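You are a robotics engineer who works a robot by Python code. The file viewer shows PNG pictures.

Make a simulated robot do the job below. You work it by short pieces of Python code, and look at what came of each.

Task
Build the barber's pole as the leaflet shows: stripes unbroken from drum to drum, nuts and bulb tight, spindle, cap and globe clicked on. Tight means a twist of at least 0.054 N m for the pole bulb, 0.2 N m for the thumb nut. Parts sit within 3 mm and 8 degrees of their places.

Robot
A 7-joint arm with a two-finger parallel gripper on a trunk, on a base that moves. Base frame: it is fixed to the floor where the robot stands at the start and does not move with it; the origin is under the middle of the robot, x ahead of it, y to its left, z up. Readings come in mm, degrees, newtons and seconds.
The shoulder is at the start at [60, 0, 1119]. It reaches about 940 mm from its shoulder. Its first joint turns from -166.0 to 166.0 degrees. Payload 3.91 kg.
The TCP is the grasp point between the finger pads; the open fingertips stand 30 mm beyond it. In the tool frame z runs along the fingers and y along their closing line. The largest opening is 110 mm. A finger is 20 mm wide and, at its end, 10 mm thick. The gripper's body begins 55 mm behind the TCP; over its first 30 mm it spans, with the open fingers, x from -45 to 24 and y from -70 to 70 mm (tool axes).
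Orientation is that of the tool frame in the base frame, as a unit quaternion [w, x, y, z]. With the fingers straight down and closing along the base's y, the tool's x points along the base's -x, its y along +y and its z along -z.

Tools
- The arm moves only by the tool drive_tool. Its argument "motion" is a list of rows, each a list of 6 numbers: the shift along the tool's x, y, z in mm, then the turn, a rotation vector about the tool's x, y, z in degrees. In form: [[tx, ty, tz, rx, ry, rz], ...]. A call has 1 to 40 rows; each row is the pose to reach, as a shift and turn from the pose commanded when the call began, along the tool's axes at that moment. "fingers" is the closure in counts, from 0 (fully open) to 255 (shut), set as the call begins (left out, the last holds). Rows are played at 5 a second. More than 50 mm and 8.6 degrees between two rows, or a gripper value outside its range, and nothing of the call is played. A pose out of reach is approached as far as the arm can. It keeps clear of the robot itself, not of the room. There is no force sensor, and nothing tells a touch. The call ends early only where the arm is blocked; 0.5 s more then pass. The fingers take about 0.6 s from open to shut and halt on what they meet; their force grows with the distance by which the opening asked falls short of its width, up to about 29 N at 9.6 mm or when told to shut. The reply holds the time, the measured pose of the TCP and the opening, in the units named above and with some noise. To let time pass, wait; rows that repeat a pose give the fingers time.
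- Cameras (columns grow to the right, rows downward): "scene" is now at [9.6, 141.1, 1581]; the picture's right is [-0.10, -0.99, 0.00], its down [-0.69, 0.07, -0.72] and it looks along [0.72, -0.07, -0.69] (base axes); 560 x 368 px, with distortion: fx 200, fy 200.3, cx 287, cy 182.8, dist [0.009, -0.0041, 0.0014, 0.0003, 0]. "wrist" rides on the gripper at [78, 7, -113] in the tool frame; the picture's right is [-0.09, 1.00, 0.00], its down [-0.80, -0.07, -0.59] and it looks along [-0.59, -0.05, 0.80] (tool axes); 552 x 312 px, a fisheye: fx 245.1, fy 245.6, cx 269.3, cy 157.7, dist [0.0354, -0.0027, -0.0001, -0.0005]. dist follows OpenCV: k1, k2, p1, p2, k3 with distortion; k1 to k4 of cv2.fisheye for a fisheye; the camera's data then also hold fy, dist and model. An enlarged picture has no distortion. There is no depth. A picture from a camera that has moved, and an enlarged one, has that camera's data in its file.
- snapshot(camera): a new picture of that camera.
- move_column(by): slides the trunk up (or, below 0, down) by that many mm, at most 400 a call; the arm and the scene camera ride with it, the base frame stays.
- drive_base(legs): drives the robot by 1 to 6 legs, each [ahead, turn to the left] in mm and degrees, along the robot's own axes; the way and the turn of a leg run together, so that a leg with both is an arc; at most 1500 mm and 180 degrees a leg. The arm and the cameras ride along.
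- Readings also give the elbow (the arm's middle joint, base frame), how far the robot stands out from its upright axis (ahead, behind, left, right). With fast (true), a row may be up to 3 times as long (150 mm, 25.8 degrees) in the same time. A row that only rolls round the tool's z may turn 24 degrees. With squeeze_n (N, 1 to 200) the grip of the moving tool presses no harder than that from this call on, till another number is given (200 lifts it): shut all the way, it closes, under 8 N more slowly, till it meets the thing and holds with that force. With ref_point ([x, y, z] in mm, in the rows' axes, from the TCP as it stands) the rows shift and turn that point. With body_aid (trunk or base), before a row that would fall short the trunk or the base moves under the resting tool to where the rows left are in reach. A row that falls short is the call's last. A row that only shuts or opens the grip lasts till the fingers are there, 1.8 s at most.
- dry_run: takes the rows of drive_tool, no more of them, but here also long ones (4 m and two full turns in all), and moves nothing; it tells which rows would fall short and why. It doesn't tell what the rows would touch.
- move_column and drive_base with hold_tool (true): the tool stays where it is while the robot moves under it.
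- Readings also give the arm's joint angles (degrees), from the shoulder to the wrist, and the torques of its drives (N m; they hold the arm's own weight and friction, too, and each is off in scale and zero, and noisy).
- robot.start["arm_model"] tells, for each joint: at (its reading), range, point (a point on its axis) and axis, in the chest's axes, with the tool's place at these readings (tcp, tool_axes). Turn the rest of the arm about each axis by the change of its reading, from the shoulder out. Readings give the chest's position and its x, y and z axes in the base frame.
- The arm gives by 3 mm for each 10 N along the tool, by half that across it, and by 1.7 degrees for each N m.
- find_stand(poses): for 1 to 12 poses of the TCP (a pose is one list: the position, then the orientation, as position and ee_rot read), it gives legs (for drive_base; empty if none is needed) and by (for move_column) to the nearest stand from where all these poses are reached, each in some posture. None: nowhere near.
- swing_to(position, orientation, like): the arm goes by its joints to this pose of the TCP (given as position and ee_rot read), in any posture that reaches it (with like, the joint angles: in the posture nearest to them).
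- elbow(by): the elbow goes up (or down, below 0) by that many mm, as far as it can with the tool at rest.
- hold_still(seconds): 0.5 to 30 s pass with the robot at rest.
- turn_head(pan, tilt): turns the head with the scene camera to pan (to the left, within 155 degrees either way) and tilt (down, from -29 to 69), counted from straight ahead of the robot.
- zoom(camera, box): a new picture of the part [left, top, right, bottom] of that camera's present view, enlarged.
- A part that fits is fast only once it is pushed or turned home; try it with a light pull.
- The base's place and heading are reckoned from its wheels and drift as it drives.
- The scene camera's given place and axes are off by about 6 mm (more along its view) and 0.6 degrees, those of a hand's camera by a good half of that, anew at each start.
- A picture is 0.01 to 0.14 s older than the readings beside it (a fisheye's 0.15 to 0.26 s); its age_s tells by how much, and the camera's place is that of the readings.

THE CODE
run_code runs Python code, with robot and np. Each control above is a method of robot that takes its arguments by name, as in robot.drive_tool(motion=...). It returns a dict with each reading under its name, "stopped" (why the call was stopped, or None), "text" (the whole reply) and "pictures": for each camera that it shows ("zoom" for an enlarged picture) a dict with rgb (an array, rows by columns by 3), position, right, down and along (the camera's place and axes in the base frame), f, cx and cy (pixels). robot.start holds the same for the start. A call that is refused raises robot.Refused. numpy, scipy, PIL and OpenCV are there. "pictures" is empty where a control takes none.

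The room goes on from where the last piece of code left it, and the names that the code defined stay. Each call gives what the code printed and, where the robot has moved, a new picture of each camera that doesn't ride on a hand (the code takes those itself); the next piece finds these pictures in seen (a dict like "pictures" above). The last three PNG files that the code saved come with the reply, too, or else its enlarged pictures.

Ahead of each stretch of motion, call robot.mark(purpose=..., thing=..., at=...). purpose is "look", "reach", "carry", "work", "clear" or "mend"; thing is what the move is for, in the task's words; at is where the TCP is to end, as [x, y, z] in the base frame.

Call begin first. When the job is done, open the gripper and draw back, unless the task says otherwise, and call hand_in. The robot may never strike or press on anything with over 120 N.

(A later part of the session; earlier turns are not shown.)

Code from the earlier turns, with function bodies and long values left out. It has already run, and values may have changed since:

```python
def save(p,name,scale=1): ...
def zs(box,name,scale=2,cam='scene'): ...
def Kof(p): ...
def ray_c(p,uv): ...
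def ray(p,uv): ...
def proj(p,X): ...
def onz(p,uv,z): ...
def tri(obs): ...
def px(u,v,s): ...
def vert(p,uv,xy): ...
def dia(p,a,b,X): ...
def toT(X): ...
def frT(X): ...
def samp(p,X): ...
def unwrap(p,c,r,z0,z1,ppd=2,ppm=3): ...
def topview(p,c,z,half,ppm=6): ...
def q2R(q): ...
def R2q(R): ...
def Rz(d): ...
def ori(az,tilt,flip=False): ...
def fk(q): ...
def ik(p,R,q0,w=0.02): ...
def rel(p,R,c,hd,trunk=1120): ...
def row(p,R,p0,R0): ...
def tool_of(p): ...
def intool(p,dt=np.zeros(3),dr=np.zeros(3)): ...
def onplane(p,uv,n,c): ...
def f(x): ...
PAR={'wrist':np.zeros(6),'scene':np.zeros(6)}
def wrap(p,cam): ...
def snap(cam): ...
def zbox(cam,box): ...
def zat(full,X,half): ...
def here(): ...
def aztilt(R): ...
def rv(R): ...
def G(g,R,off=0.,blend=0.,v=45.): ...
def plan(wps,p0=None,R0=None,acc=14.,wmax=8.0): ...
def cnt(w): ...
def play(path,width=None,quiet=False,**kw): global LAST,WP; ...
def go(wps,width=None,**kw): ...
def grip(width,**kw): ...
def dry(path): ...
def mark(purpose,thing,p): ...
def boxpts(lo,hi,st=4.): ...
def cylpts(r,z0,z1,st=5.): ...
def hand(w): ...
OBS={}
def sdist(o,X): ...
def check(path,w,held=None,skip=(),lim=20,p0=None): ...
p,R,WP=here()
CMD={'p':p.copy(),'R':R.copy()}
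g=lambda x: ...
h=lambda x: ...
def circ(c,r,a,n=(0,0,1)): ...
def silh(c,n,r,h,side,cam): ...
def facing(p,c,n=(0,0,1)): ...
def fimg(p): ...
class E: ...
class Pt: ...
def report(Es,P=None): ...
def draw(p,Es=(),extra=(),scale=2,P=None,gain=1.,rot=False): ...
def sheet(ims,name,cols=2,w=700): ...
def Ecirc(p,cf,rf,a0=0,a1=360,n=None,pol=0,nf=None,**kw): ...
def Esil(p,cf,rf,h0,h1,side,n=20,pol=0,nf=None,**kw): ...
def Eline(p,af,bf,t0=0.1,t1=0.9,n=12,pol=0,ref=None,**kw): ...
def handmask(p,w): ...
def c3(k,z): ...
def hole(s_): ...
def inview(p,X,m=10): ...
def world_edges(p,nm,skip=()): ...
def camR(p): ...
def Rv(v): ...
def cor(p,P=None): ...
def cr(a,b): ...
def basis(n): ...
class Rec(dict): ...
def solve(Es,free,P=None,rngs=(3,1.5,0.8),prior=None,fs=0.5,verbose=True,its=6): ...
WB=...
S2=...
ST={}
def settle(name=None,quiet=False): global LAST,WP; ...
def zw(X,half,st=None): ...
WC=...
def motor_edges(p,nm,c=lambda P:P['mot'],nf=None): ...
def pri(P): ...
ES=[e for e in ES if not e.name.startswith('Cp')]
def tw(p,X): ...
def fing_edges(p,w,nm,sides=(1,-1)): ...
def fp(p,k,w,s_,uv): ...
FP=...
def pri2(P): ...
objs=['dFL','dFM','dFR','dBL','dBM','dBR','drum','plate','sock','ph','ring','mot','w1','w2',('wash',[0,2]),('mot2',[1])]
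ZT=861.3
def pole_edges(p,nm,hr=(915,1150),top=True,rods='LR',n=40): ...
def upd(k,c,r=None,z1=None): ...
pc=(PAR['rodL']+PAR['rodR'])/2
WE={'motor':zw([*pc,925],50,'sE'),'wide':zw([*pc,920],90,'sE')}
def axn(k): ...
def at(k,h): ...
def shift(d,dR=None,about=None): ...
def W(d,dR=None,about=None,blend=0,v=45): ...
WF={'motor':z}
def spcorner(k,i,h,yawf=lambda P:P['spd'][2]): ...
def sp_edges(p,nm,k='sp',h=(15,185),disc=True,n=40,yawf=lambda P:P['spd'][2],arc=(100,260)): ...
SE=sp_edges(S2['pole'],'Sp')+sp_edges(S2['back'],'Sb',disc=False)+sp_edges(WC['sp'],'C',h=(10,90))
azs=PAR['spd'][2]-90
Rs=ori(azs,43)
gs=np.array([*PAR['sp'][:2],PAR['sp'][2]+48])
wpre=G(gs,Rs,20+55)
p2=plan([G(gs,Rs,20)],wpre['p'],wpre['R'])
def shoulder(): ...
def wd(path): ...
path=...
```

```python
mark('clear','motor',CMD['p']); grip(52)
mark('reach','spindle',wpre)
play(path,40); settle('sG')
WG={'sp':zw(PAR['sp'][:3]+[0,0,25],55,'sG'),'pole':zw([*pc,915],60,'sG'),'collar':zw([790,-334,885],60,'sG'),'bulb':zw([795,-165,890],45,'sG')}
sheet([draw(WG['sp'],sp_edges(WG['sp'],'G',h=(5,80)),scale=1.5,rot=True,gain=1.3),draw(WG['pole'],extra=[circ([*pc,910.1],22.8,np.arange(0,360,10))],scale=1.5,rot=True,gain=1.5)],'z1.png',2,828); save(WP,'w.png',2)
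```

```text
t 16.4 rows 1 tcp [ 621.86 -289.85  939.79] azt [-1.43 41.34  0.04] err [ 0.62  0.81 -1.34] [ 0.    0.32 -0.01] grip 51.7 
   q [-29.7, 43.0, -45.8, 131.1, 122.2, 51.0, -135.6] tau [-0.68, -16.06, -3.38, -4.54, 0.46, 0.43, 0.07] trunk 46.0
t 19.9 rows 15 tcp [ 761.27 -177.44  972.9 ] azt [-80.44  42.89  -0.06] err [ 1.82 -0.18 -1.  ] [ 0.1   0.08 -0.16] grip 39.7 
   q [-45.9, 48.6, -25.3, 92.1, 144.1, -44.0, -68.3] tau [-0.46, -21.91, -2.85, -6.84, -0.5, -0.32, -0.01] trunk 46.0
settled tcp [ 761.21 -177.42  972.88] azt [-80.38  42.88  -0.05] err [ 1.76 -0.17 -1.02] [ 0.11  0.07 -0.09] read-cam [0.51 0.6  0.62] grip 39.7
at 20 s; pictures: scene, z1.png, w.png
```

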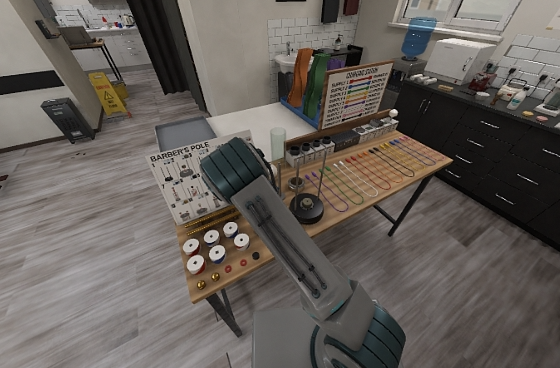

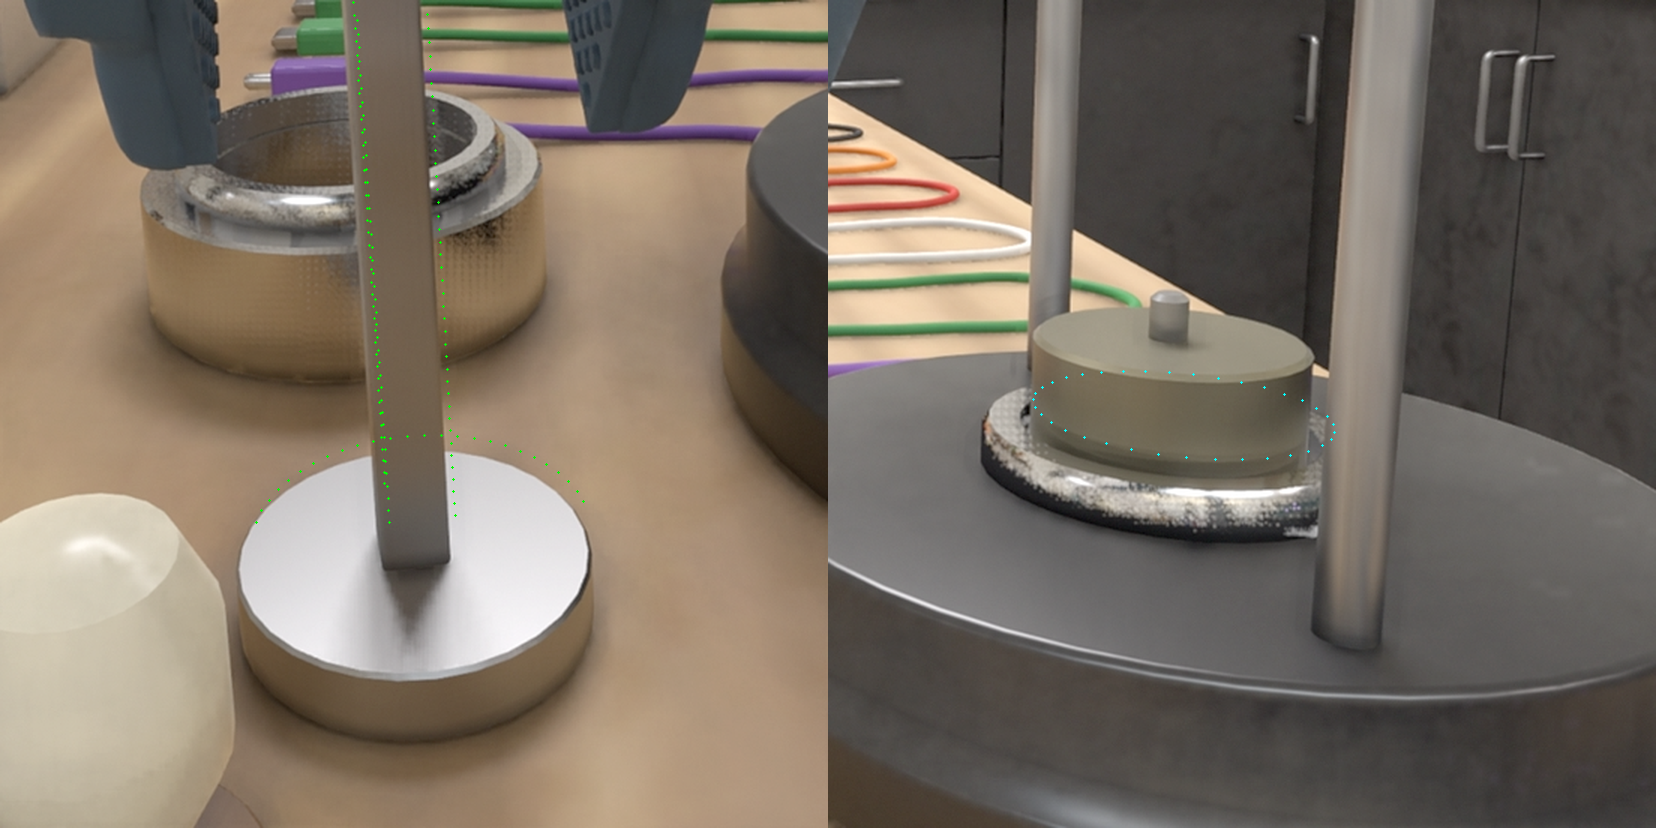

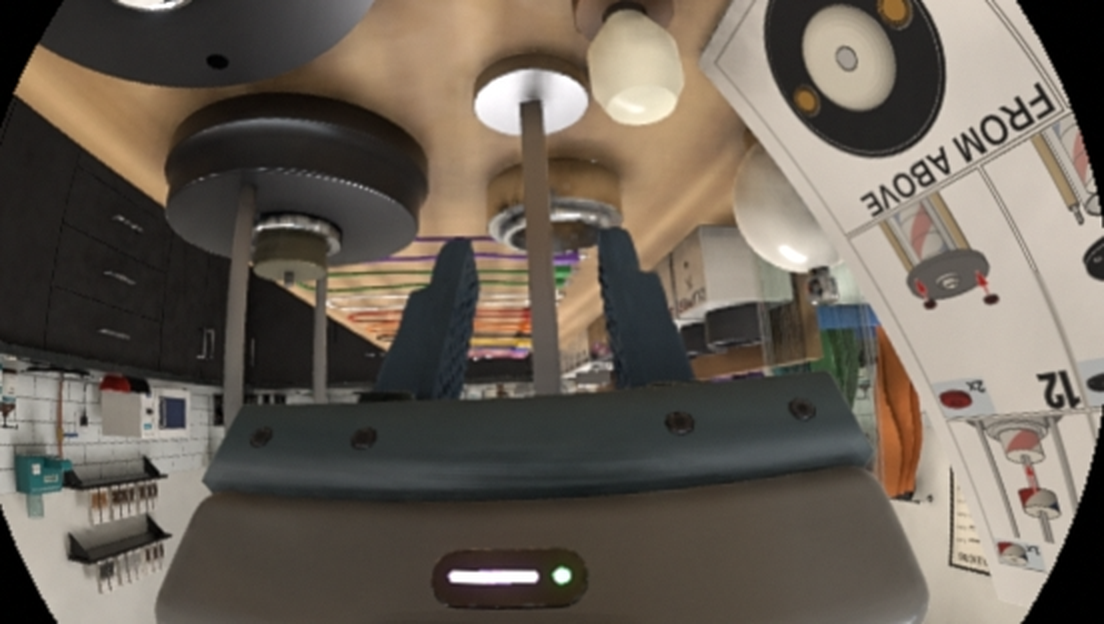

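```python
S3={'pole':zbox('scene',[270,165,350,226]),'top':zbox('scene',[270,140,350,195])}
PAR['pole']=np.array([*pc,-1.18]); PAR['rods']=np.array([58.1,3.91])
def rodc(s_,k='pole',z=0): return lambda P:[P[k][0]-s_*P['rods'][0]*np.sin(np.radians(P[k][2])),P[k][1]+s_*P['rods'][0]*np.cos(np.radians(P[k][2])),z]
def rod_edges(p,nm,k='pole',hr=(915,1150),sides=(1,-1),n=40):
    return [Esil(p,rodc(r_,k),lambda P:P['rods'][1],hr[0],hr[1],s_,n=n,thr=6,name=nm+'rod%d'%r_) for r_ in sides for s_ in (1,-1)]
PAR['pole0']=PAR['pole'].copy()
for v in WE.values(): handmask(v,41)
PE=rod_edges(S2['pole'],'Sp','pole0')+rod_edges(S2['back'],'Sb','pole0')+rod_edges(WB['ring'],'Br','pole0')+rod_edges(WE['wide'],'E','pole0',(910,960),n=20)
f_=facing(WE['motor'],pc.tolist()+[910])
PE+=[Ecirc(WE['motor'],lambda P:P['ring'][:3],lambda P:P['ring'][3],f_-70,f_+70,pol=1,thr=10,name='Eri')]
PE2=rod_edges(S3['pole'],'S3p')+rod_edges(S3['top'],'S3t')+rod_edges(WG['pole'],'G',hr=(925,975),n=25)
PAR['mo']=np.array([*pc,925.])
PE2+=motor_edges(WG['pole'],'G',lambda P:P['mo'])[:1]+motor_edges(S3['pole'],'S3',lambda P:P['mo'])[:1]
SE=sp_edges(S2['pole'],'Sp')+sp_edges(S2['back'],'Sb',disc=False)+sp_edges(WC['sp'],'C',h=(10,90))+sp_edges(WG['sp'],'G',h=(20,80),arc=(0,360))
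SE=[e for e in SE if e.name not in ('Gc2','Gc3')]
print([e.name for e in SE])
SE=[e for e in SE if e.name[0]!='G' or e.name=='Gdisc']
f_=facing(WG['sp'],PAR['sp'])
for i in range(4):
    d=(PAR['spd'][2]+45+90*i-f_+180)%360-180
    if abs(d)<80: SE.append(Eline(WG['sp'],spcorner('sp',i,20),spcorner('sp',i,80),0,1,n=30,thr=3,name='Gc%d'%i))
SE=[e for e in SE if e.name!='Gdisc']+[Ecirc(WG['sp'],at('sp',0),lambda P:P['spd'][0],f_+100,f_+260,pol=-1,name='Gdisc')]
def pri(P):
    return np.r_[P['wrist'][:3]/3*.5,P['wrist'][3:]/.35*.5,P['scene'][:3]/6*.5,P['scene'][3:]/.6*.5,np.concatenate([np.r_[P[s][:3]/.15,P[s][3:]/.02] for s in ST])*.5]
for e in ES: e.fixed=True
PAR['sG'][:3]=[-1.2,-1.5,-1.5]
for e in PE+PE2+SE: e.search(PAR,1.5)
for e in PE+SE: e.fixed=e.p.get('st')!='sG'
solve(SE+PE2,['pole','mo',('sG',[0,1,2])],rngs=(3,2,1,.7))
for e in PE+SE: e.fixed=False
FREE=objs+['wrist','scene','fn','ff','fk','pole0','pole','rods','mo',('sp',[0,1,2]),('spd',[0,1,2])]
solve(ES+FP+PE+PE2+SE,FREE+list(ST),rngs=(None,1,0.7),prior=pri2,fs=0.7); report(PE+PE2+SE)
```

```text
['Spdisc', 'Spc0', 'Spc1', 'Spc2', 'Sbc0', 'Sbc1', 'Sbc2', 'Cdisc', 'Cc0', 'Cc1', 'Cc2', 'Gdisc', 'Gc0', 'Gc1']
pole [ 639.44 -294.25   -1.55] sd [0.22 0.18 0.04]
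mo [ 636.15 -292.13  924.52] sd [0.2  0.2  0.24]
sG [ -0.4  -10.51  -3.52   0.     0.     0.  ] sd [0.07 0.5  0.3 ]
n 774 med|r| 0.196
dFL [622.01 189.94] sd [0.4  0.35]
dFM [621.89 113.79] sd [0.36 0.29]
dFR [625.11  19.  ] sd [0.31 0.22]
dBL [698.11 189.99] sd [0.39 0.36]
dBM [698.2  113.85] sd [0.35 0.3 ]
dBR [698.17  37.58] sd [0.31 0.25]
drum [ 27.73 892.23] sd [0.02 0.3 ]
plate [ 619.59 -114.05  874.02   73.97] sd [0.26 0.15 0.3  0.09]
sock [888.02  12.07   8.46] sd [0.3  0.05 0.04]
ph [58.14 -2.26  4.62] sd [0.06 0.05 0.03]
ring [ 637.97 -290.81  908.32   22.81   28.14] sd [0.27 0.11 0.32 0.07 0.09]
mot [759.14 -99.22 883.96  20.21] sd [0.23 0.18 0.29 0.1 ]
w1 [558.41  99.16] sd [0.37 0.29]
w2 [552.25  43.7 ] sd [0.35 0.25]
wash [864.75  11.     4.46] sd [0.31 0.02]
mot2 [861.    20.86] sd [0.03]
wrist [ 2.1  -2.36 -1.46  0.18 -0.58  0.09] sd [0.12 0.26 0.32 0.03 0.04 0.02]
scene [-6.77  2.56 -0.44 -0.03  0.23 -0.38] sd [0.47 0.7  0.72 0.04 0.03 0.03]
fn [ 9.41  0.58 29.33] sd [0.1  0.15 0.44]
ff [-9.43  0.56 29.33] sd [0.1  0.16 0.45]
fk [ 9.57 14.47  0.06] sd [0.31 0.21 0.52]
pole0 [ 638.05 -290.83   -1.09] sd [0.22 0.11 0.06]
pole [ 638.5  -291.1    -1.08] sd [0.23 0.12 0.04]
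rods [58.1   3.97] sd [0.05 0.01]
mo [ 636.72 -290.24  926.36] sd [0.28 0.22 0.33]
sp [ 769.63 -227.16  870.09    0.      0.  ] sd [0.15 0.15 0.3 ]
spd [ 25.26   4.76   9.71 195.  ] sd [0.08 0.01 0.23]
sB [ 0.49  0.06  0.25 -0.02 -0.01 -0.01] sd [0.13 0.12 0.11 0.02 0.02 0.02]
sC [-0.18  0.23 -0.68  0.02  0.01  0.02] sd [0.12 0.13 0.1  0.02 0.02 0.02]
sD [ 0.  0.  0. -0. -0. -0.] sd [0.15 0.15 0.15 0.02 0.02 0.02]
sE [-0.46  0.06 -0.03  0.    0.01 -0.  ] sd [0.12 0.1  0.11 0.02 0.02 0.02]
sF [-0. -0. -0.  0.  0. -0.] sd [0.15 0.15 0.15 0.02 0.02 0.02]
sG [ 0.15 -0.36  0.46 -0.01 -0.01 -0.  ] sd [0.13 0.14 0.12 0.02 0.02 0.02]
n 2681 med|r| 0.155
Sprod1 34 mean -0.17 mad 0.29 | Sprod1 36 mean -0.20 mad 0.25 | Sprod-1 31 mean 0.06 mad 0.12 | Sprod-1 31 mean 0.13 mad 0.15 | Sbrod1 12 mean 0.07 mad 0.10 | Sbrod1 11 mean 0.13 mad 0.21 | Sbrod-1 22 mean 0.10 mad 0.11 | Sbrod-1 22 mean 0.18 mad 0.20 | Brrod1 6 mean 0.31 mad 0.32 | Brrod1 7 mean -0.15 mad 0.15 | Brrod-1 12 mean 0.30 mad 0.39 | Brrod-1 13 mean 0.30 mad 0.38 | Erod1 20 mean -0.05 mad 0.06 | Erod1 19 mean 0.25 mad 0.32 | Erod-1 20 mean 0.22 mad 0.28 | Erod-1 20 mean 0.19 mad 0.32 | Eri 23 mean 0.04 mad 0.10 | S3prod1 36 mean -0.21 mad 0.24 | S3prod1 37 mean -0.13 mad 0.24 | S3prod-1 31 mean -0.02 mad 0.07 | S3prod-1 30 mean 0.26 mad 0.27 | S3trod1 25 mean 0.12 mad 0.23 | S3trod1 26 mean -0.04 mad 0.22 | S3trod-1 36 mean 0.25 mad 0.26 | S3trod-1 35 mean 0.02 mad 0.08 | Grod1 25 mean -0.04 mad 0.15 | Grod1 24 mean -0.10 mad 0.14 | Grod-1 25 mean -0.40 mad 0.41 | Grod-1 25 mean -0.20 mad 0.22 | GmotFar 8 mean -0.36 mad 0.67 | S3motFar 24 mean 0.05 mad 0.06 | Spdisc 22 mean -0.20 mad 0.20 | Spc0 38 mean -0.03 mad 0.06 | Spc1 39 mean 0.21 mad 0.23 | Spc2 40 mean -0.04 mad 0.06 | Sbc0 20 mean -0.10 mad 0.10 | Sbc1 19 mean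 0.32 mad 0.32 | Sbc2 20 mean -0.05 mad 0.07 | Cdisc 22 mean -0.07 mad 0.09 | Cc0 31 mean 0.22 mad 0.22 | Cc1 32 mean -0.17 mad 0.20 | Cc2 33 mean -0.05 mad 0.05 | Gc0 29 mean -2.14 mad 2.14 | Gc1 30 mean 1.90 mad 1.90 | Gdisc 22 mean 0.11 mad 0.14 |
at 20 s; pictures: 179_zoom.png, 180_zoom.png
```

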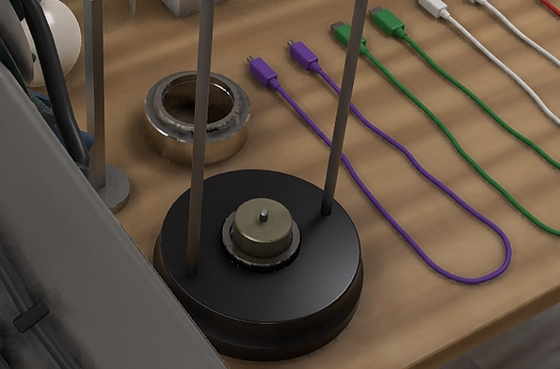

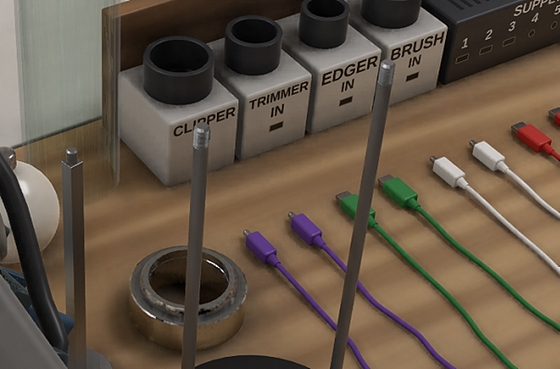

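```python
SG=[0.6,0.05]
def pri(P):
    return np.r_[P['wrist'][:3]/3*.5,P['wrist'][3:]/.35*.5,P['scene'][:3]/6*.5,P['scene'][3:]/.6*.5,np.concatenate([np.r_[P[s][:3]/SG[0],P[s][3:]/SG[1]] for s in ST])*.5]
for e in SE: e.search(PAR,1.2)
solve(ES+FP+PE+PE2+SE,FREE+list(ST),rngs=(1.5,1,0.7),prior=pri2,fs=0.7,verbose=['wrist','scene','fn','fk','pole','pole0','mo','sp','spd','drum','ring','mot']+list(ST)); report(PE2+SE)
for k,v in ST.items(): print(k,'read-cam',v['read']-v['p'],'cmd-cam',v['cmd']-v['p'])
sheet([draw(p,SE+PE2,scale=1.5,gain=1.3) for p in (WG['sp'],WG['pole'],WC['sp'],S3['pole'])],'z1.png',2,828)
```

```text
drum [ 27.74 891.84] sd [0.06 0.49]
ring [ 637.68 -290.58  908.07   22.85   28.13] sd [0.51 0.37 0.5  0.08 0.1 ]
mot [758.62 -98.57 883.41  20.29] sd [0.55 0.47 0.49 0.11]
wrist [ 1.67 -2.68 -1.81  0.22 -0.46  0.06] sd [0.24 0.31 0.66 0.04 0.08 0.03]
scene [-5.76  4.07 -1.19  0.03  0.15 -0.46] sd [0.91 0.8  1.78 0.04 0.06 0.06]
fn [ 9.7   0.86 29.85] sd [0.1  0.21 0.47]
fk [10.21 14.4  -0.04] sd [0.36 0.21 0.7 ]
pole0 [ 637.67 -290.59   -0.9 ] sd [0.48 0.37 0.1 ]
pole [ 639.06 -291.58   -1.04] sd [0.54 0.38 0.09]
mo [ 636.15 -289.83  926.24] sd [0.55 0.42 0.54]
sp [ 769.87 -226.96  869.39    0.      0.  ] sd [0.5  0.41 0.5 ]
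spd [ 25.25   4.78   9.81 195.  ] sd [0.1  0.01 0.24]
sB [ 0.64  0.15  0.48 -0.09 -0.02 -0.01] sd [0.43 0.41 0.37 0.04 0.04 0.03]
sC [-0.44  0.73 -0.74  0.02 -0.02  0.04] sd [0.38 0.43 0.33 0.03 0.04 0.04]
sD [ 0. -0.  0. -0. -0.  0.] sd [0.6  0.6  0.6  0.05 0.05 0.05]
sE [-0.71  0.36  0.34  0.02  0.    0.01] sd [0.36 0.36 0.33 0.04 0.05 0.05]
sF [ 0. -0.  0.  0.  0. -0.] sd [0.6  0.6  0.6  0.05 0.05 0.05]
sG [ 0.52 -1.31 -0.06  0.04 -0.02 -0.02] sd [0.47 0.5  0.38 0.04 0.03 0.04]
n 2683 med|r| 0.148
S3prod1 35 mean -0.18 mad 0.28 | S3prod1 37 mean -0.08 mad 0.21 | S3prod-1 31 mean -0.05 mad 0.07 | S3prod-1 31 mean 0.23 mad 0.25 | S3trod1 25 mean 0.13 mad 0.25 | S3trod1 24 mean -0.05 mad 0.18 | S3trod-1 36 mean 0.20 mad 0.21 | S3trod-1 35 mean 0.00 mad 0.07 | Grod1 25 mean -0.04 mad 0.14 | Grod1 24 mean -0.05 mad 0.08 | Grod-1 24 mean -0.30 mad 0.37 | Grod-1 24 mean -0.24 mad 0.25 | GmotFar 10 mean 0.24 mad 0.67 | S3motFar 24 mean 0.02 mad 0.06 | Spdisc 22 mean -0.06 mad 0.10 | Spc0 38 mean -0.03 mad 0.06 | Spc1 39 mean 0.20 mad 0.21 | Spc2 40 mean -0.06 mad 0.06 | Sbc0 20 mean -0.10 mad 0.10 | Sbc1 19 mean 0.29 mad 0.29 | Sbc2 20 mean -0.09 mad 0.09 | Cdisc 22 mean 0.07 mad 0.17 | Cc0 31 mean 0.21 mad 0.21 | Cc1 32 mean -0.15 mad 0.18 | Cc2 33 mean -0.05 mad 0.05 | Gc0 29 mean -1.94 mad 1.94 | Gc1 30 mean 1.76 mad 1.76 | Gdisc 22 mean 0.03 mad 0.13 | 
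sB read-cam [ 1.72  1.72 -0.02] cmd-cam [ 2.59  1.05 -0.72]
sC read-cam [ 0.19  1.01 -1.24] cmd-cam [ 0.58  0.83 -1.27]
sD read-cam [-0.3   0.75 -0.43] cmd-cam [-1.04  1.03  0.62]
sE read-cam [ 1.62  0.28 -0.57] cmd-cam [-0.65 -0.33 -0.25]
sF read-cam [0.32 0.   0.3 ] cmd-cam [-0.05 -1.33  0.63]
sG read-cam [0.51 0.6  0.62] cmd-cam [-1.76  0.17  1.02]
at 20 s; pictures: z1.png
```

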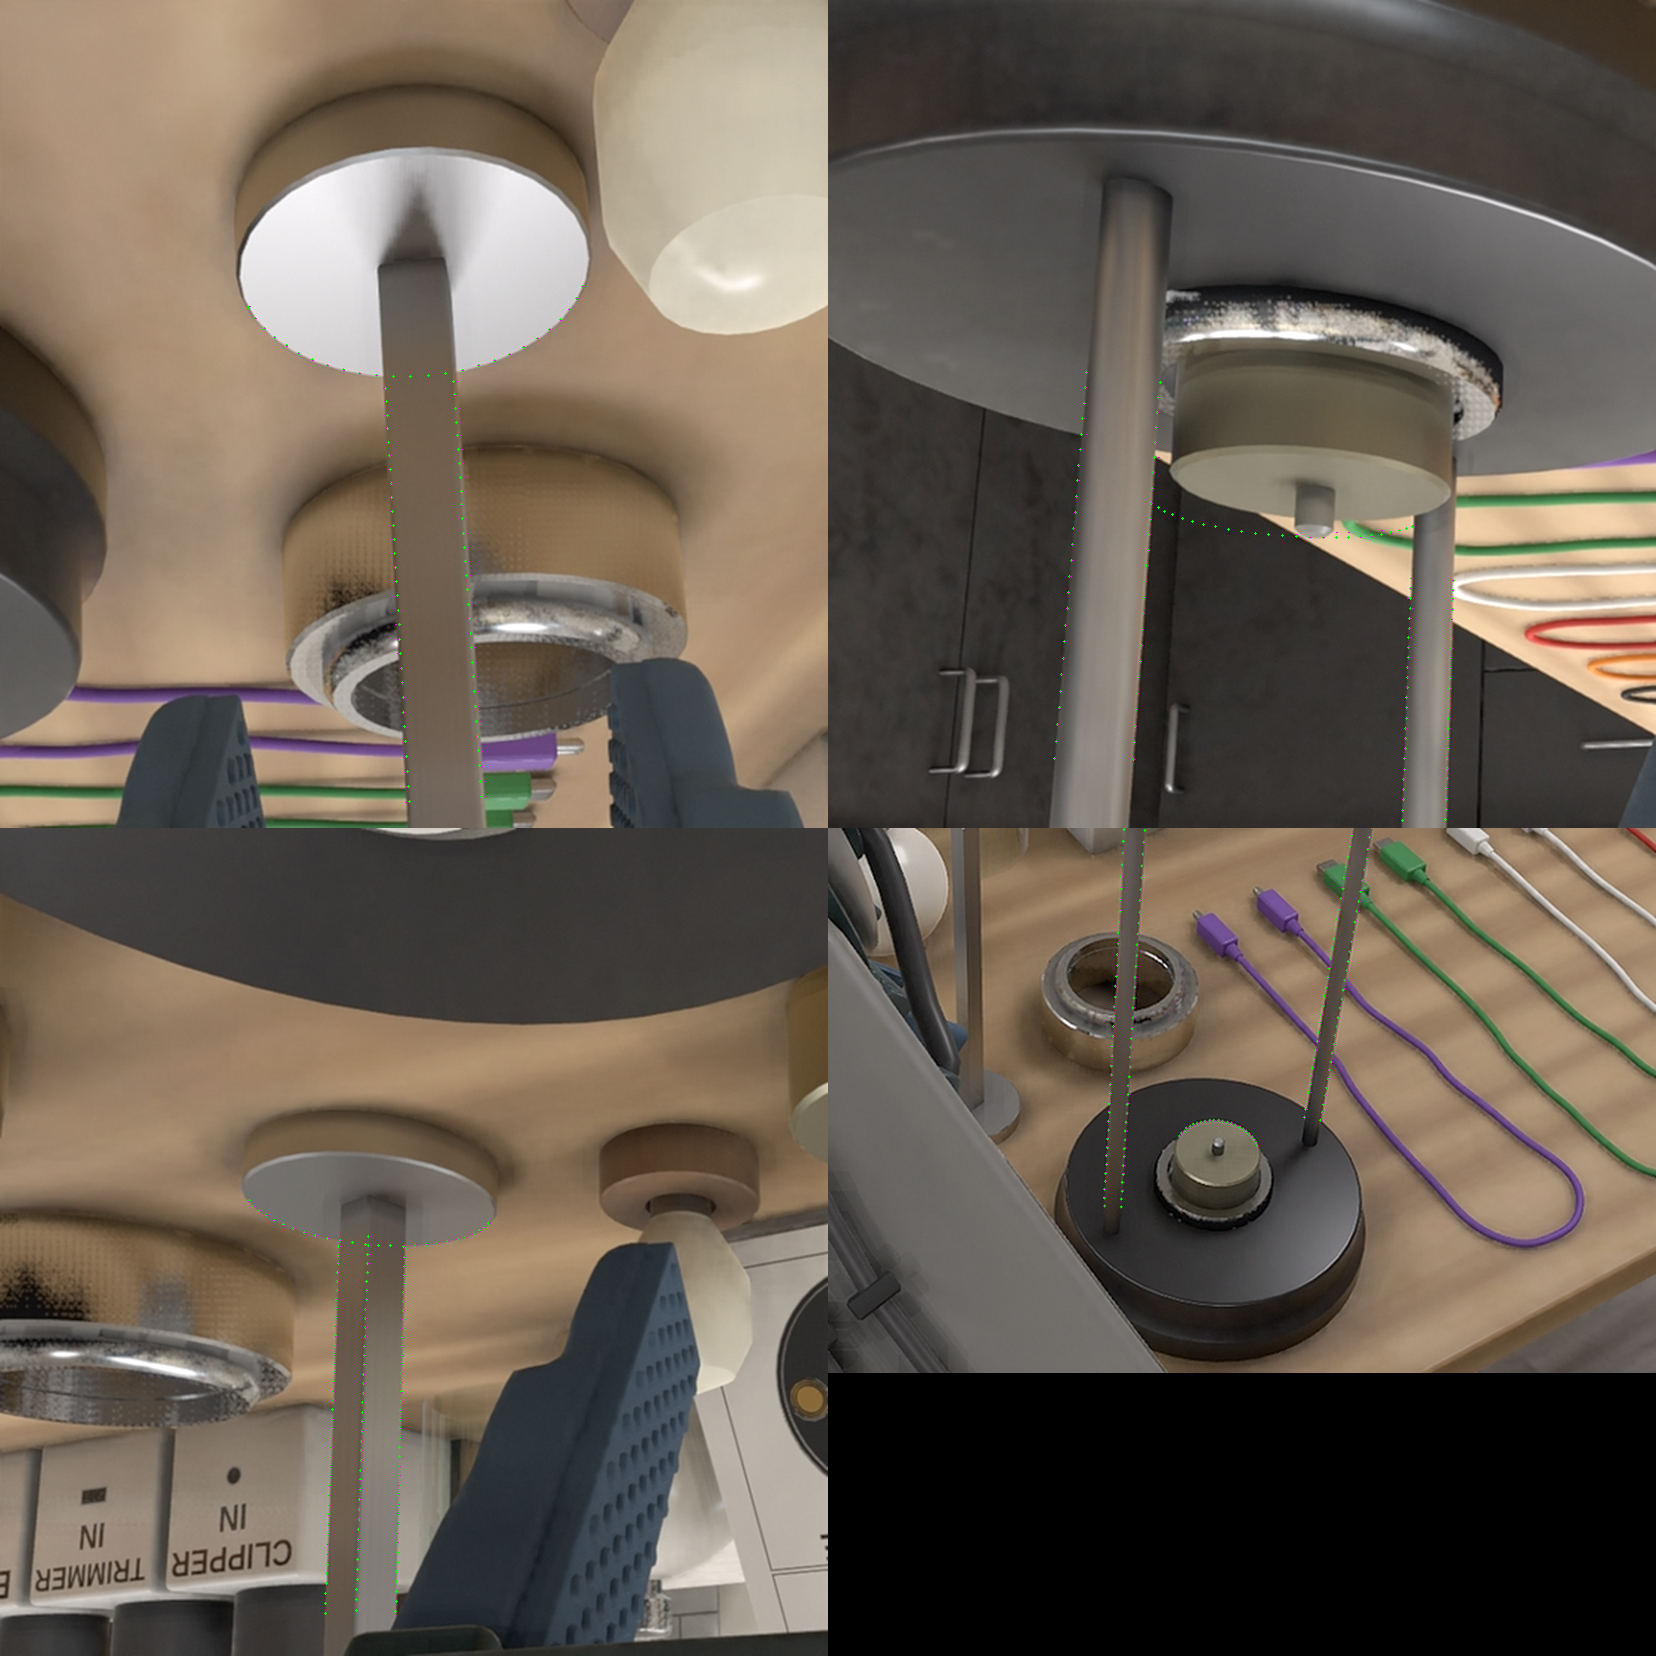

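```python
PAR['mo']=np.array([638,-290.6,923.]); PAR['pole']=PAR['pole0'].copy()
for e in PE2:
    if 'mot' in e.name: e.search(PAR,2.5)
def pri3(P): return np.r_[pri2(P),(P['pole']-P['pole0'])/[.3,.3,.1]*.5]
for e in SE:
    if e.name in('Gc0','Gc1'): e.w=0.2
solve(ES+FP+PE+PE2+SE,FREE+list(ST),rngs=(1.5,1,0.7),prior=pri3,fs=0.7,verbose=['wrist','scene','fn','fk','pole','pole0','mo','sp','spd','drum','ring','mot']+list(ST)); report(PE2)
ZT=860.3
def refresh():
    for k in ['dFL','dFM','dFR','dBL','dBM','dBR']:
        if k in OBS: upd(k,PAR[k],28,PAR['drum'][1])
    OBS['table']=('box',(516,-1100,830),(1030,232,ZT))
    upd('base',PAR['pole'],76,900.3); upd('rodL',rodc(1)(PAR)); upd('rodR',rodc(-1)(PAR)); upd('ring',PAR['pole'],28.2,908.3); upd('motor',PAR['pole'],21,923.5)
refresh(); upd('spindle',PAR['sp']); upd('spdisc',PAR['sp'])
azs=PAR['spd'][2]-90; Rs=ori(azs,43); gs=np.array([*PAR['sp'][:2],PAR['sp'][2]+42])
wg=G(gs-[1.2,0,0],Rs,20,v=20); path=plan([wg]); check(path,40); print(dry(path))
```

```text
drum [ 27.75 892.08] sd [0.06 0.49]
ring [ 637.57 -290.78  908.11   22.88   28.17] sd [0.5  0.37 0.51 0.08 0.1 ]
mot [758.47 -98.7  883.66  20.27] sd [0.55 0.46 0.49 0.1 ]
wrist [ 1.78 -2.45 -2.5   0.19 -0.5   0.06] sd [0.24 0.31 0.63 0.04 0.08 0.03]
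scene [-5.61  4.15 -1.6   0.04  0.16 -0.46] sd [0.9  0.79 1.73 0.04 0.06 0.06]
fn [ 9.5   1.1  29.82] sd [0.1  0.19 0.47]
fk [10.35 14.43 -0.73] sd [0.34 0.22 0.68]
pole0 [ 637.6  -290.84   -0.78] sd [0.47 0.37 0.09]
pole [ 637.76 -290.88   -0.7 ] sd [0.51 0.37 0.09]
mo [ 638.09 -291.72  923.35] sd [0.51 0.4  0.52]
sp [ 769.44 -226.96  869.74    0.      0.  ] sd [0.49 0.41 0.51]
spd [ 25.34   4.76   9.8  195.  ] sd [0.1  0.02 0.25]
sB [ 0.52  0.02  0.35 -0.08  0.   -0.  ] sd [0.43 0.4  0.37 0.04 0.04 0.03]
sC [-0.15  0.5  -0.9   0.02 -0.01  0.06] sd [0.38 0.42 0.32 0.03 0.04 0.04]
sD [0. 0. 0. 0. 0. 0.] sd [0.6  0.6  0.6  0.05 0.05 0.05]
sE [-0.52  0.17  0.11  0.02  0.    0.01] sd [0.36 0.36 0.33 0.04 0.05 0.05]
sF [-0.  0.  0. -0.  0. -0.] sd [0.6  0.6  0.6  0.05 0.05 0.05]
sG [ 0.15 -0.76  0.46  0.   -0.01 -0.06] sd [0.46 0.47 0.37 0.05 0.04 0.04]
n 2646 med|r| 0.148
S3prod1 35 mean -0.19 mad 0.21 | S3prod1 36 mean -0.14 mad 0.24 | S3prod-1 31 mean -0.06 mad 0.11 | S3prod-1 29 mean 0.25 mad 0.25 | S3trod1 26 mean 0.14 mad 0.25 | S3trod1 25 mean -0.09 mad 0.21 | S3trod-1 36 mean 0.20 mad 0.22 | S3trod-1 35 mean 0.03 mad 0.09 | Grod1 5 mean 0.22 mad 0.34 | Grod-1 25 mean -0.38 mad 0.39 | Grod-1 24 mean -0.29 mad 0.29 | GmotFar 21 mean 0.09 mad 0.14 | S3motFar 24 mean -0.04 mad 0.05 | 
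rows 4 clear: body-spindle 11.4@3, fing-spindle 11.7@2, fing-bulb 15.3@3
every row is in reach
at 20 s; pictures: scene
```

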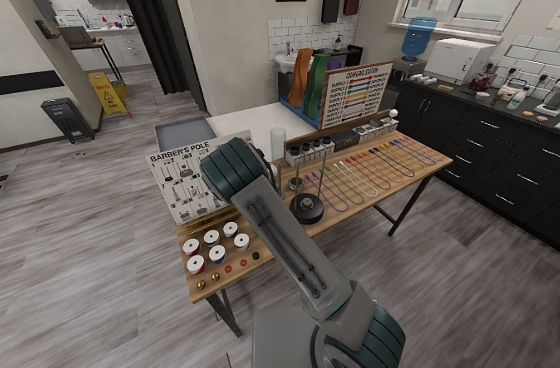

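```python
mark('reach','spindle',wg)
play(path,26); grip(0,squeeze_n=200); settle('sH')
WH={'sp':zw(PAR['sp'][:3]+[0,0,25],55,'sH')}
sheet([draw(WH['sp'],sp_edges(WH['sp'],'H',h=(5,80),arc=(0,360)),scale=1.5,rot=True,gain=1.3)],'z1.png',1,828)
```

```text
t 21.7 rows 4 tcp [ 768.46 -213.83  925.49] azt [-80.36  42.97   0.03] err [ 2.54 -0.31 -0.87] [ 0.03 -0.03 -0.16] grip 26.0 
   q [-40.5, 53.8, -23.0, 90.5, 140.0, -39.6, -65.1] tau [-0.39, -22.68, -3.18, -6.31, -0.53, -0.25, 0.1] trunk 46.0
t 22.3 rows 1 tcp [ 768.57 -213.75  925.45] azt [-80.35  43.     0.09] err [ 2.65 -0.23 -0.91] [ 0.01 -0.09 -0.15] grip 9.4 
   q [-40.5, 53.8, -23.0, 90.5, 139.9, -39.5, -65.0] tau [-0.71, -22.28, -2.68, -6.48, -0.38, -0.24, 0.07] trunk 46.0
settled tcp [ 768.55 -213.75  925.45] azt [-80.36  43.     0.11] err [ 2.64 -0.23 -0.91] [ 0.02 -0.11 -0.16] read-cam [-0.46  2.44 -0.95] grip 9.5
at 23 s; pictures: scene, z1.png
```

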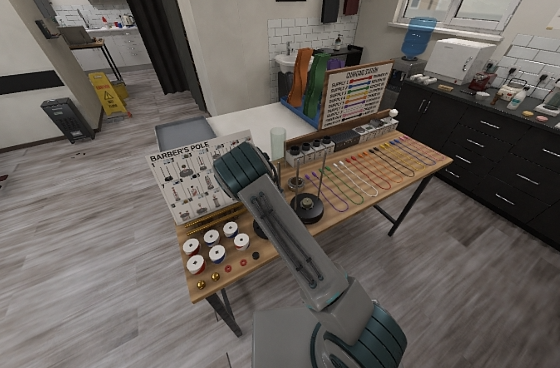

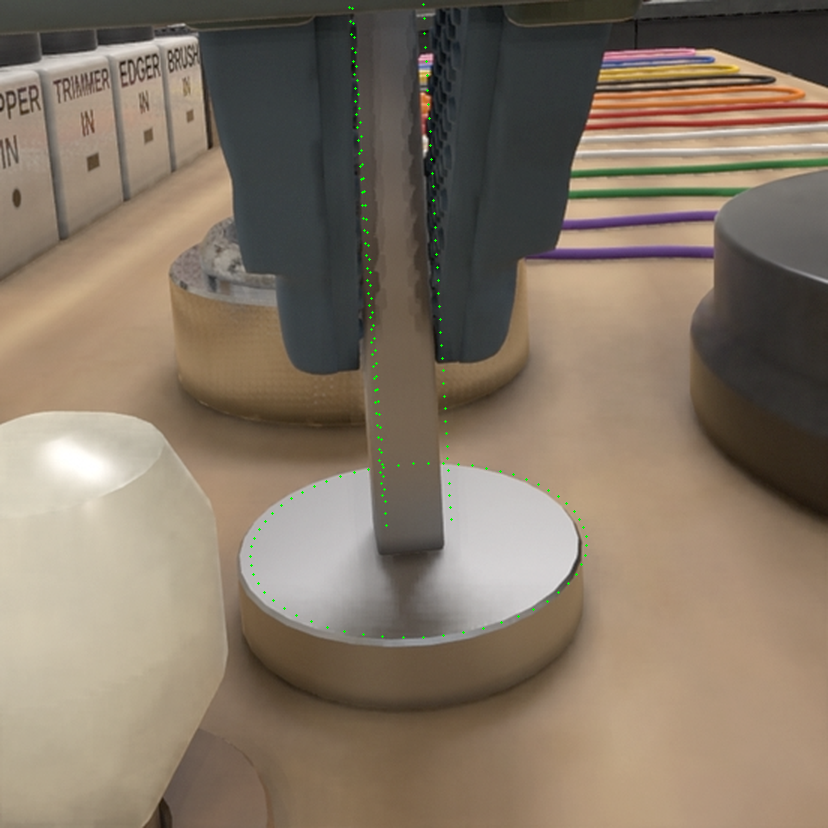

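```python
PAR['spd2']=np.array([25.9,5.2,10.])   # disc outer r, half side, thickness
def held_spindle(z,k,hs=(6,26),hs2=None):
    f_=facing(z,PAR[k]); Es=[Ecirc(z,at(k,0),lambda P:P['spd'][0],f_+100,f_+160,nf=axn(k),name='dfar',n=14),Ecirc(z,at(k,0),lambda P:P['spd'][0],f_+200,f_+260,nf=axn(k),name='dfar',n=14)]
    Es+=[Esil(z,at(k,0),lambda P:P['spd2'][0],-8.5,-1.5,s_,n=10,nf=axn(k),name='ds') for s_ in (1,-1)]
    Es+=[Ecirc(z,at(k,lambda P:-P['spd2'][2]),lambda P:P['spd2'][0],f_-60,f_+60,nf=axn(k),name='dbot')]
    Es+=[Esil(z,at(k,0),lambda P:P['spd2'][1],hs[0],hs[1],s_,n=14,nf=axn(k),name='ss') for s_ in (1,-1)]
    return Es
z=WH['sp']; PAR['hs']=PAR['sp']+[1.2,0,0,0,0]
HE=held_spindle(z,'hs'); GE=held_spindle(WG['sp'],'sp',(6,60))
solve(GE,['spd2'],rngs=(1.2,.7,.5)); report(GE)
solve(HE,['hs'],rngs=(1.5,.8,.5),prior=lambda P:P['hs'][3:]/1.); report(HE)
def to_tool(z,X):
    tp,tR=tool_of(z); y=PAR.get(z.get('st'),np.zeros(6)); tR=Rv(y[3:])@tR; return tR.T@(np.array(X)-tp-y[:3])
def dir_tool(z,n):
    tp,tR=tool_of(z); y=PAR.get(z.get('st'),np.zeros(6)); n=np.array(n,float); return (Rv(y[3:])@tR).T@n/np.linalg.norm(n)
HS=to_tool(z,at('hs',lambda P:-P['spd2'][2])(PAR)); HN=dir_tool(z,axn('hs')(PAR)); print(HS,HN,np.degrees(np.arccos(-HN[2])))
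sheet([draw(z,HE,scale=1.5,rot=True,gain=1.3),draw(WG['sp'],GE,scale=1.5,rot=True,gain=1.3)],'z1.png',2,828)
Rp=ori(3,43); pc=PAR['mo'][:2].copy()
wp=G([*pc,952],Rp,HS,v=15)
path=plan([G([765,-222,925],Rs,HS,blend=40),G([690,-150,965],ori(-55,41),HS,blend=70),G([585,-200,968],ori(-22,39),HS,blend=50),G([575,pc[1],968],ori(0,42),HS,blend=45),G([*pc,968],Rp,HS,blend=14,v=28),wp])
held=np.vstack([cylpts(26,0,10),cylpts(7,10,213)])@Rs+HS
check(path,10,held=held,skip=('spindle','spdisc')); print(wd(path),dry(path))
```

```text
spd2 [25.96  5.16 10.13] sd [0.03 0.03 0.05]
n 92 med|r| 0.211
dfar 14 mean -0.04 mad 0.07 | dfar 14 mean 0.05 mad 0.10 | ds 9 mean -0.31 mad 0.40 | ds 8 mean 0.18 mad 0.25 | dbot 19 mean -0.05 mad 0.21 | ss 14 mean -1.37 mad 1.37 | ss 14 mean 0.19 mad 0.19 | 
hs [ 770.65 -225.98  870.04   -0.19    0.17] sd [0.03 0.14 0.09 0.07 0.1 ]
n 91 med|r| 0.204
dfar 14 mean 0.01 mad 0.07 | dfar 14 mean 0.01 mad 0.05 | ds 10 mean 0.27 mad 0.28 | ds 9 mean 0.04 mad 0.18 | dbot 20 mean -0.01 mad 0.35 | ss 12 mean -0.95 mad 0.95 | ss 12 mean -0.30 mad 0.54 | 
[35.6  -0.08 56.42] [-0.68 -0.   -0.73] 42.80523850083458
rows 16 clear: body-rodR 9.0@15, held-table 10.9@0, body-rodL 16.6@15, held-bulb 18.8@2
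[565. 562. 543. 503. 465. 428. 390. 355. 324. 304. 300. 313. 340. 366. 381. 381.] every row is in reach
at 23 s; pictures: scene, z1.png
```

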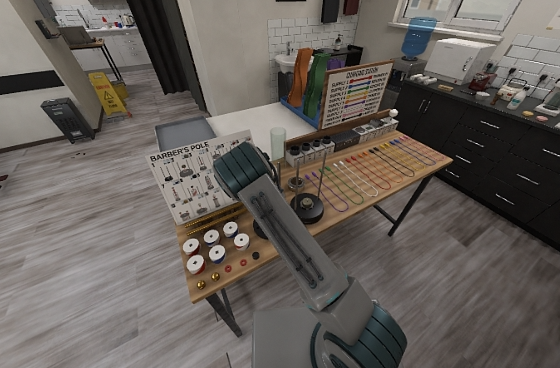

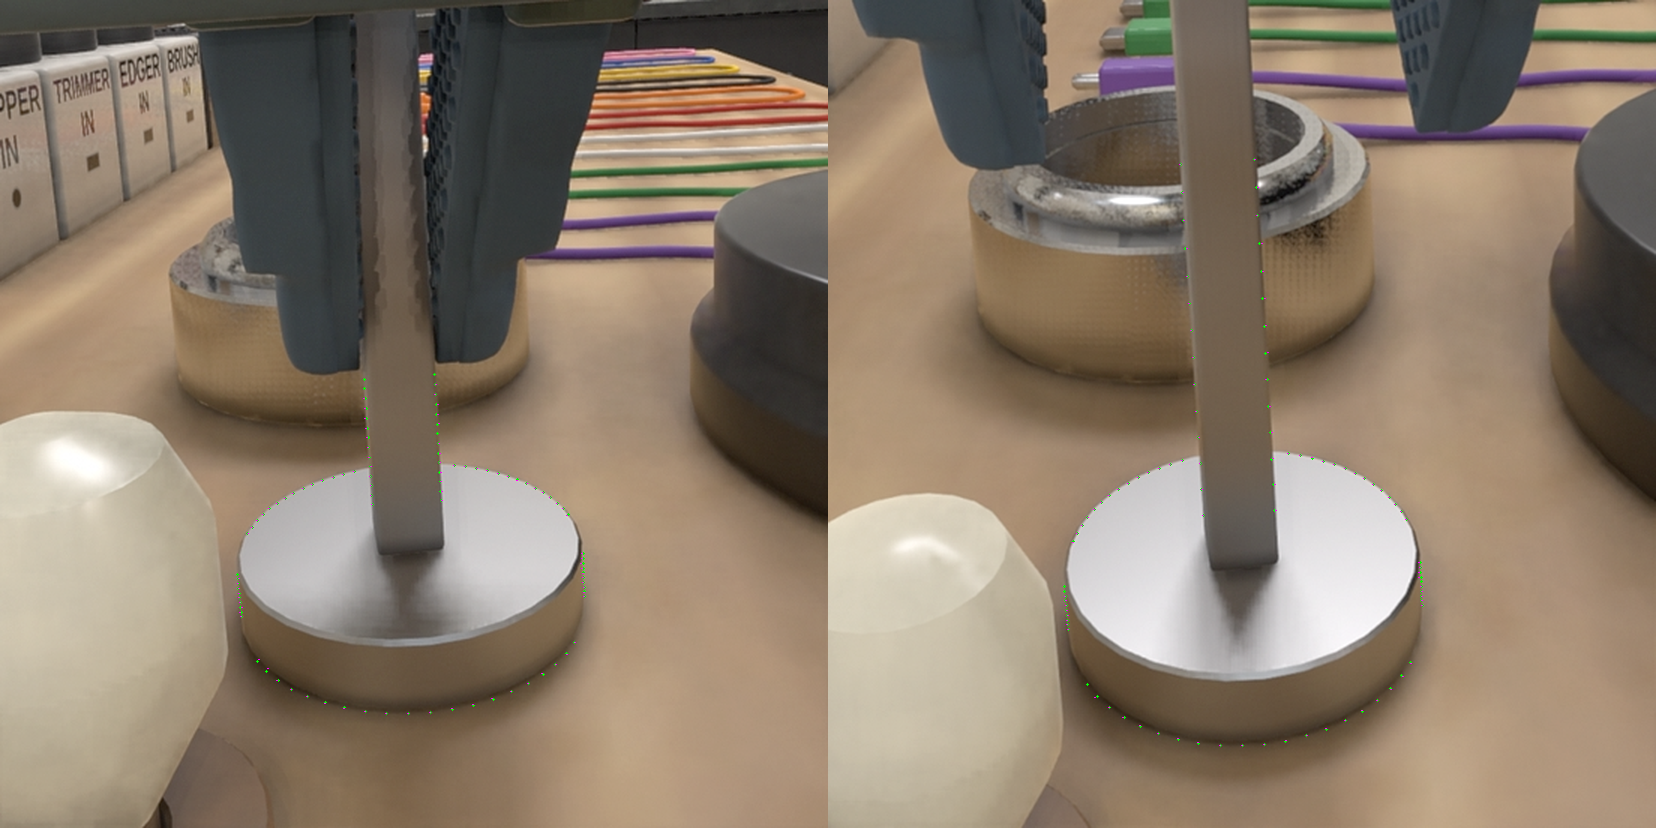

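```python
mark('carry','spindle',wp)
play(path); settle('sI')
WI={'sp':zw([*pc,945],50,'sI'),'wide':zw([*pc,940],85,'sI')}
z=WI['sp']; tp,tR=tool_of(z); n_=tR@HN; PAR['hs']=np.r_[tp+tR@(HS+HN*10.13),np.degrees(n_[:2]/n_[2])]
HE=held_spindle(z,'hs')
sheet([draw(z,HE,extra=[circ(PAR['mo'],20.3,np.arange(0,360,10))],scale=2,rot=True,gain=1.3)],'z1.png',1,1104)
```

```text
t 26.8 rows 16 tcp [ 626.9  -292.84 1016.17] azt [ 2.74 42.84 -0.03] err [ 1.24 -0.54 -1.37] [-0.04  0.16 -0.26] grip 9.5 
   q [22.0, 22.8, 12.9, 129.4, -71.8, -21.3, 38.2] tau [-0.52, -15.75, 1.94, -6.73, 0.27, -0.79, 0.03] trunk 46.0
settled tcp [ 626.78 -292.59 1016.41] azt [ 2.74 42.81 -0.06] err [ 1.13 -0.29 -1.14] [-0.07  0.19 -0.26] read-cam [-0.35  1.07 -0.51] grip 9.5
at 27 s; pictures: scene, z1.png
```

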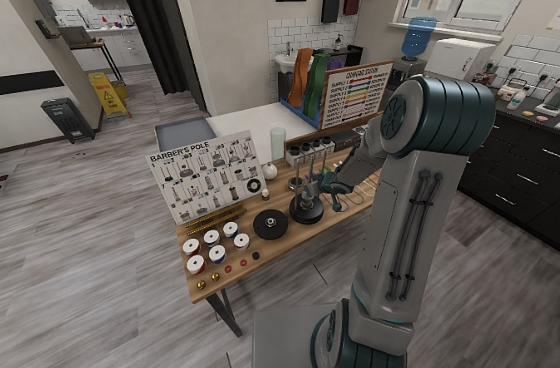

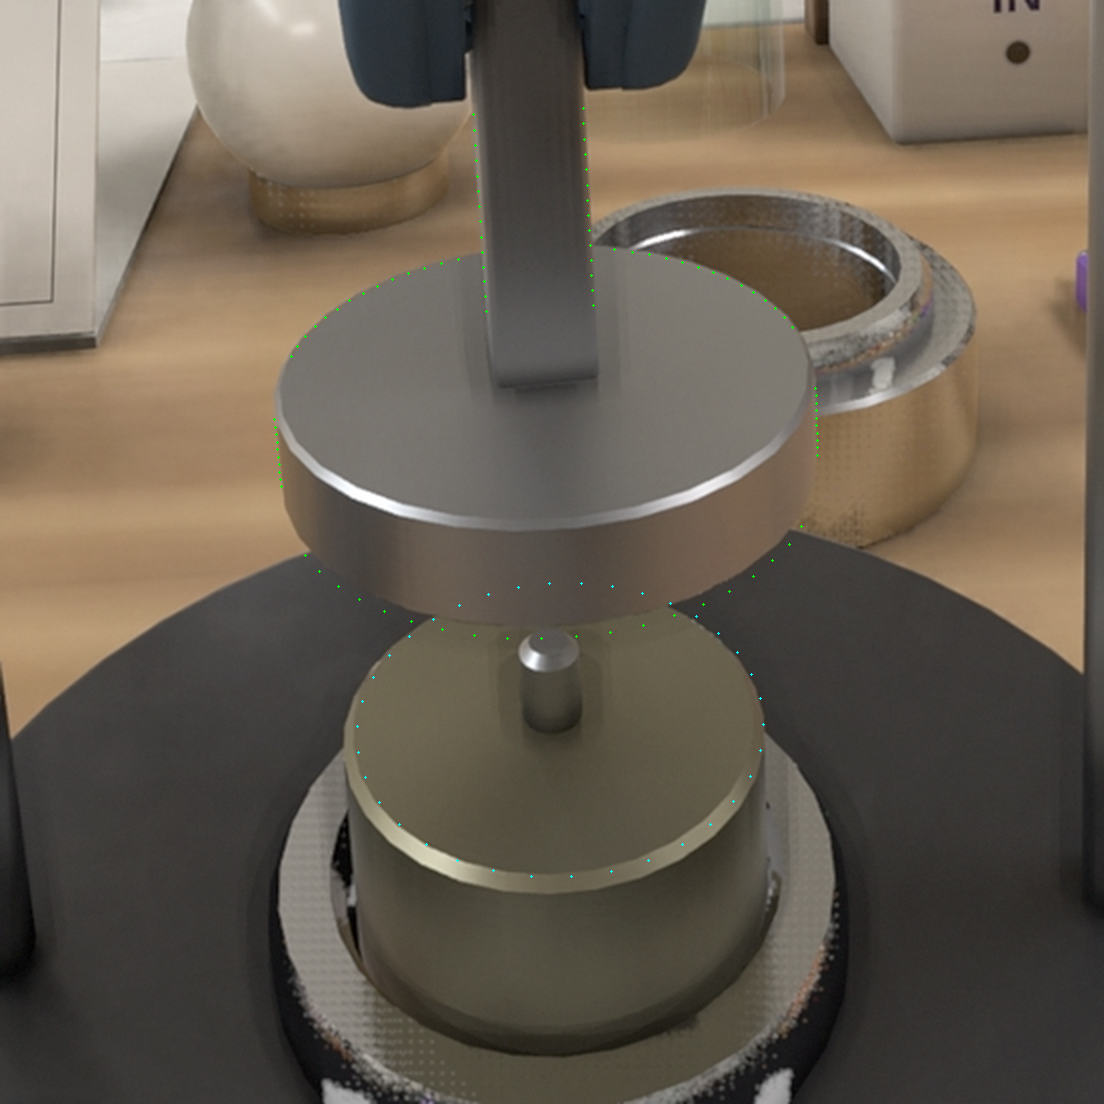

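```python
sf=snap('scene'); SI=zat(sf,[*pc,945],60); SI['st']=None
z=WI['sp']; PAR['mo'][1]+=0.6; PAR['spd2'][2]=9
def mot_e(z,nm,k='mo',far=True,hs=(-12,-2)):
    f_=facing(z,PAR[k]); c=lambda P:P[k][:3]
    Es=[Esil(z,c,lambda P:P['mot2'][1],hs[0],hs[1],s_,n=12,name=nm+'ms') for s_ in (1,-1)]
    if far: Es+=[Ecirc(z,c,lambda P:P['mot'][3],f_+a,f_+b,n=8,name=nm+'mf') for a,b in ((105,140),(220,255))]
    Es+=[Ecirc(z,c,lambda P:P['motc'][0],f_-70,f_+70,pol=1,name=nm+'mn')]
    return Es
PAR['motc']=np.array([20.1])
HE=held_spindle(z,'hs'); ME=mot_e(z,'w')
HE2=held_spindle(SI,'hs')[:5]; ME2=mot_e(SI,'s',far=False,hs=(-10,-2))
solve(HE+ME,['hs','mo',('spd2',[2]),'motc'],rngs=(1.2,.7,.5),prior=lambda P:P['hs'][3:]/.3); report(HE+ME)
print('wrist only: disc-motor',at('hs',-10)(PAR)-PAR['mo'])
PAR['sIs']=np.zeros(6); SI['st']='sIs'
solve(HE+ME+HE2+ME2,['hs','mo',('spd2',[2]),'motc',('sIs',[0,1,2])],rngs=(1.5,.9,.6),prior=lambda P:np.r_[P['hs'][3:]/.3,P['sIs'][:3]/2]); report(HE+ME+HE2+ME2)
print('both: disc-motor',at('hs',-10)(PAR)-PAR['mo'])
print('pin top',vert(cor(z),px(1103-548,1103-642,2),PAR['mo']))
sheet([draw(z,HE+ME,scale=1.5,rot=True,gain=1.3),draw(SI,HE2+ME2,scale=2,gain=1.3)],'z1.png',2,900)
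```

```text
hs [ 639.55 -292.3   960.95    0.05   -0.06] sd [0.14 0.02 0.07 0.13 0.06]
mo [ 636.83 -291.03  924.23] sd [0.19 0.02 0.14]
spd2 [25.96  5.16  9.45] sd [0.11]
motc [19.68] sd [0.06]
n 145 med|r| 0.238
dfar 13 mean -0.09 mad 0.12 | dfar 14 mean 0.14 mad 0.17 | ds 10 mean 0.11 mad 0.11 | ds 9 mean -0.14 mad 0.19 | dbot 16 mean 0.02 mad 0.67 | ss 12 mean -0.01 mad 0.08 | ss 12 mean 1.55 mad 1.55 | wms 9 mean 0.21 mad 0.47 | wms 12 mean -0.21 mad 0.30 | wmf 8 mean 0.07 mad 0.41 | wmf 8 mean 0.44 mad 0.54 | wmn 22 mean 0.05 mad 0.20 | 
wrist only: disc-motor [ 2.71 -1.26 26.71]
hs [ 639.53 -292.3   960.97    0.09   -0.06] sd [0.12 0.02 0.06 0.13 0.06]
mo [ 637.14 -291.02  924.02] sd [0.13 0.02 0.1 ]
spd2 [25.96  5.16  9.47] sd [0.1]
motc [19.75] sd [0.05]
sIs [-0.02  0.23 -0.09  0.    0.    0.  ] sd [0.35 0.29 0.52]
n 222 med|r| 0.26
dfar 13 mean -0.09 mad 0.11 | dfar 14 mean 0.12 mad 0.16 | ds 10 mean 0.13 mad 0.13 | ds 9 mean -0.09 mad 0.18 | dbot 16 mean 0.11 mad 0.61 | ss 12 mean -0.02 mad 0.07 | ss 12 mean 1.59 mad 1.59 | wms 10 mean 0.20 mad 0.51 | wms 12 mean -0.37 mad 0.56 | wmf 7 mean 0.01 mad 0.33 | wmf 8 mean 0.46 mad 0.56 | wmn 21 mean 0.09 mad 0.14 | dfar 11 mean -0.09 mad 0.37 | ds 7 mean -0.44 mad 0.44 | ds 10 mean 0.18 mad 0.36 | dbot 15 mean -0.08 mad 0.15 | sms 10 mean 0.06 mad 0.21 | sms 9 mean 0.37 mad 0.37 | smn 16 mean 0.08 mad 0.27 | 
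both: disc-motor [ 2.37 -1.27 26.94]
pin top (array([ 637.14, -291.08,  932.05]), np.float64(0.0588366957200296))
at 27 s; pictures: z1.png
```

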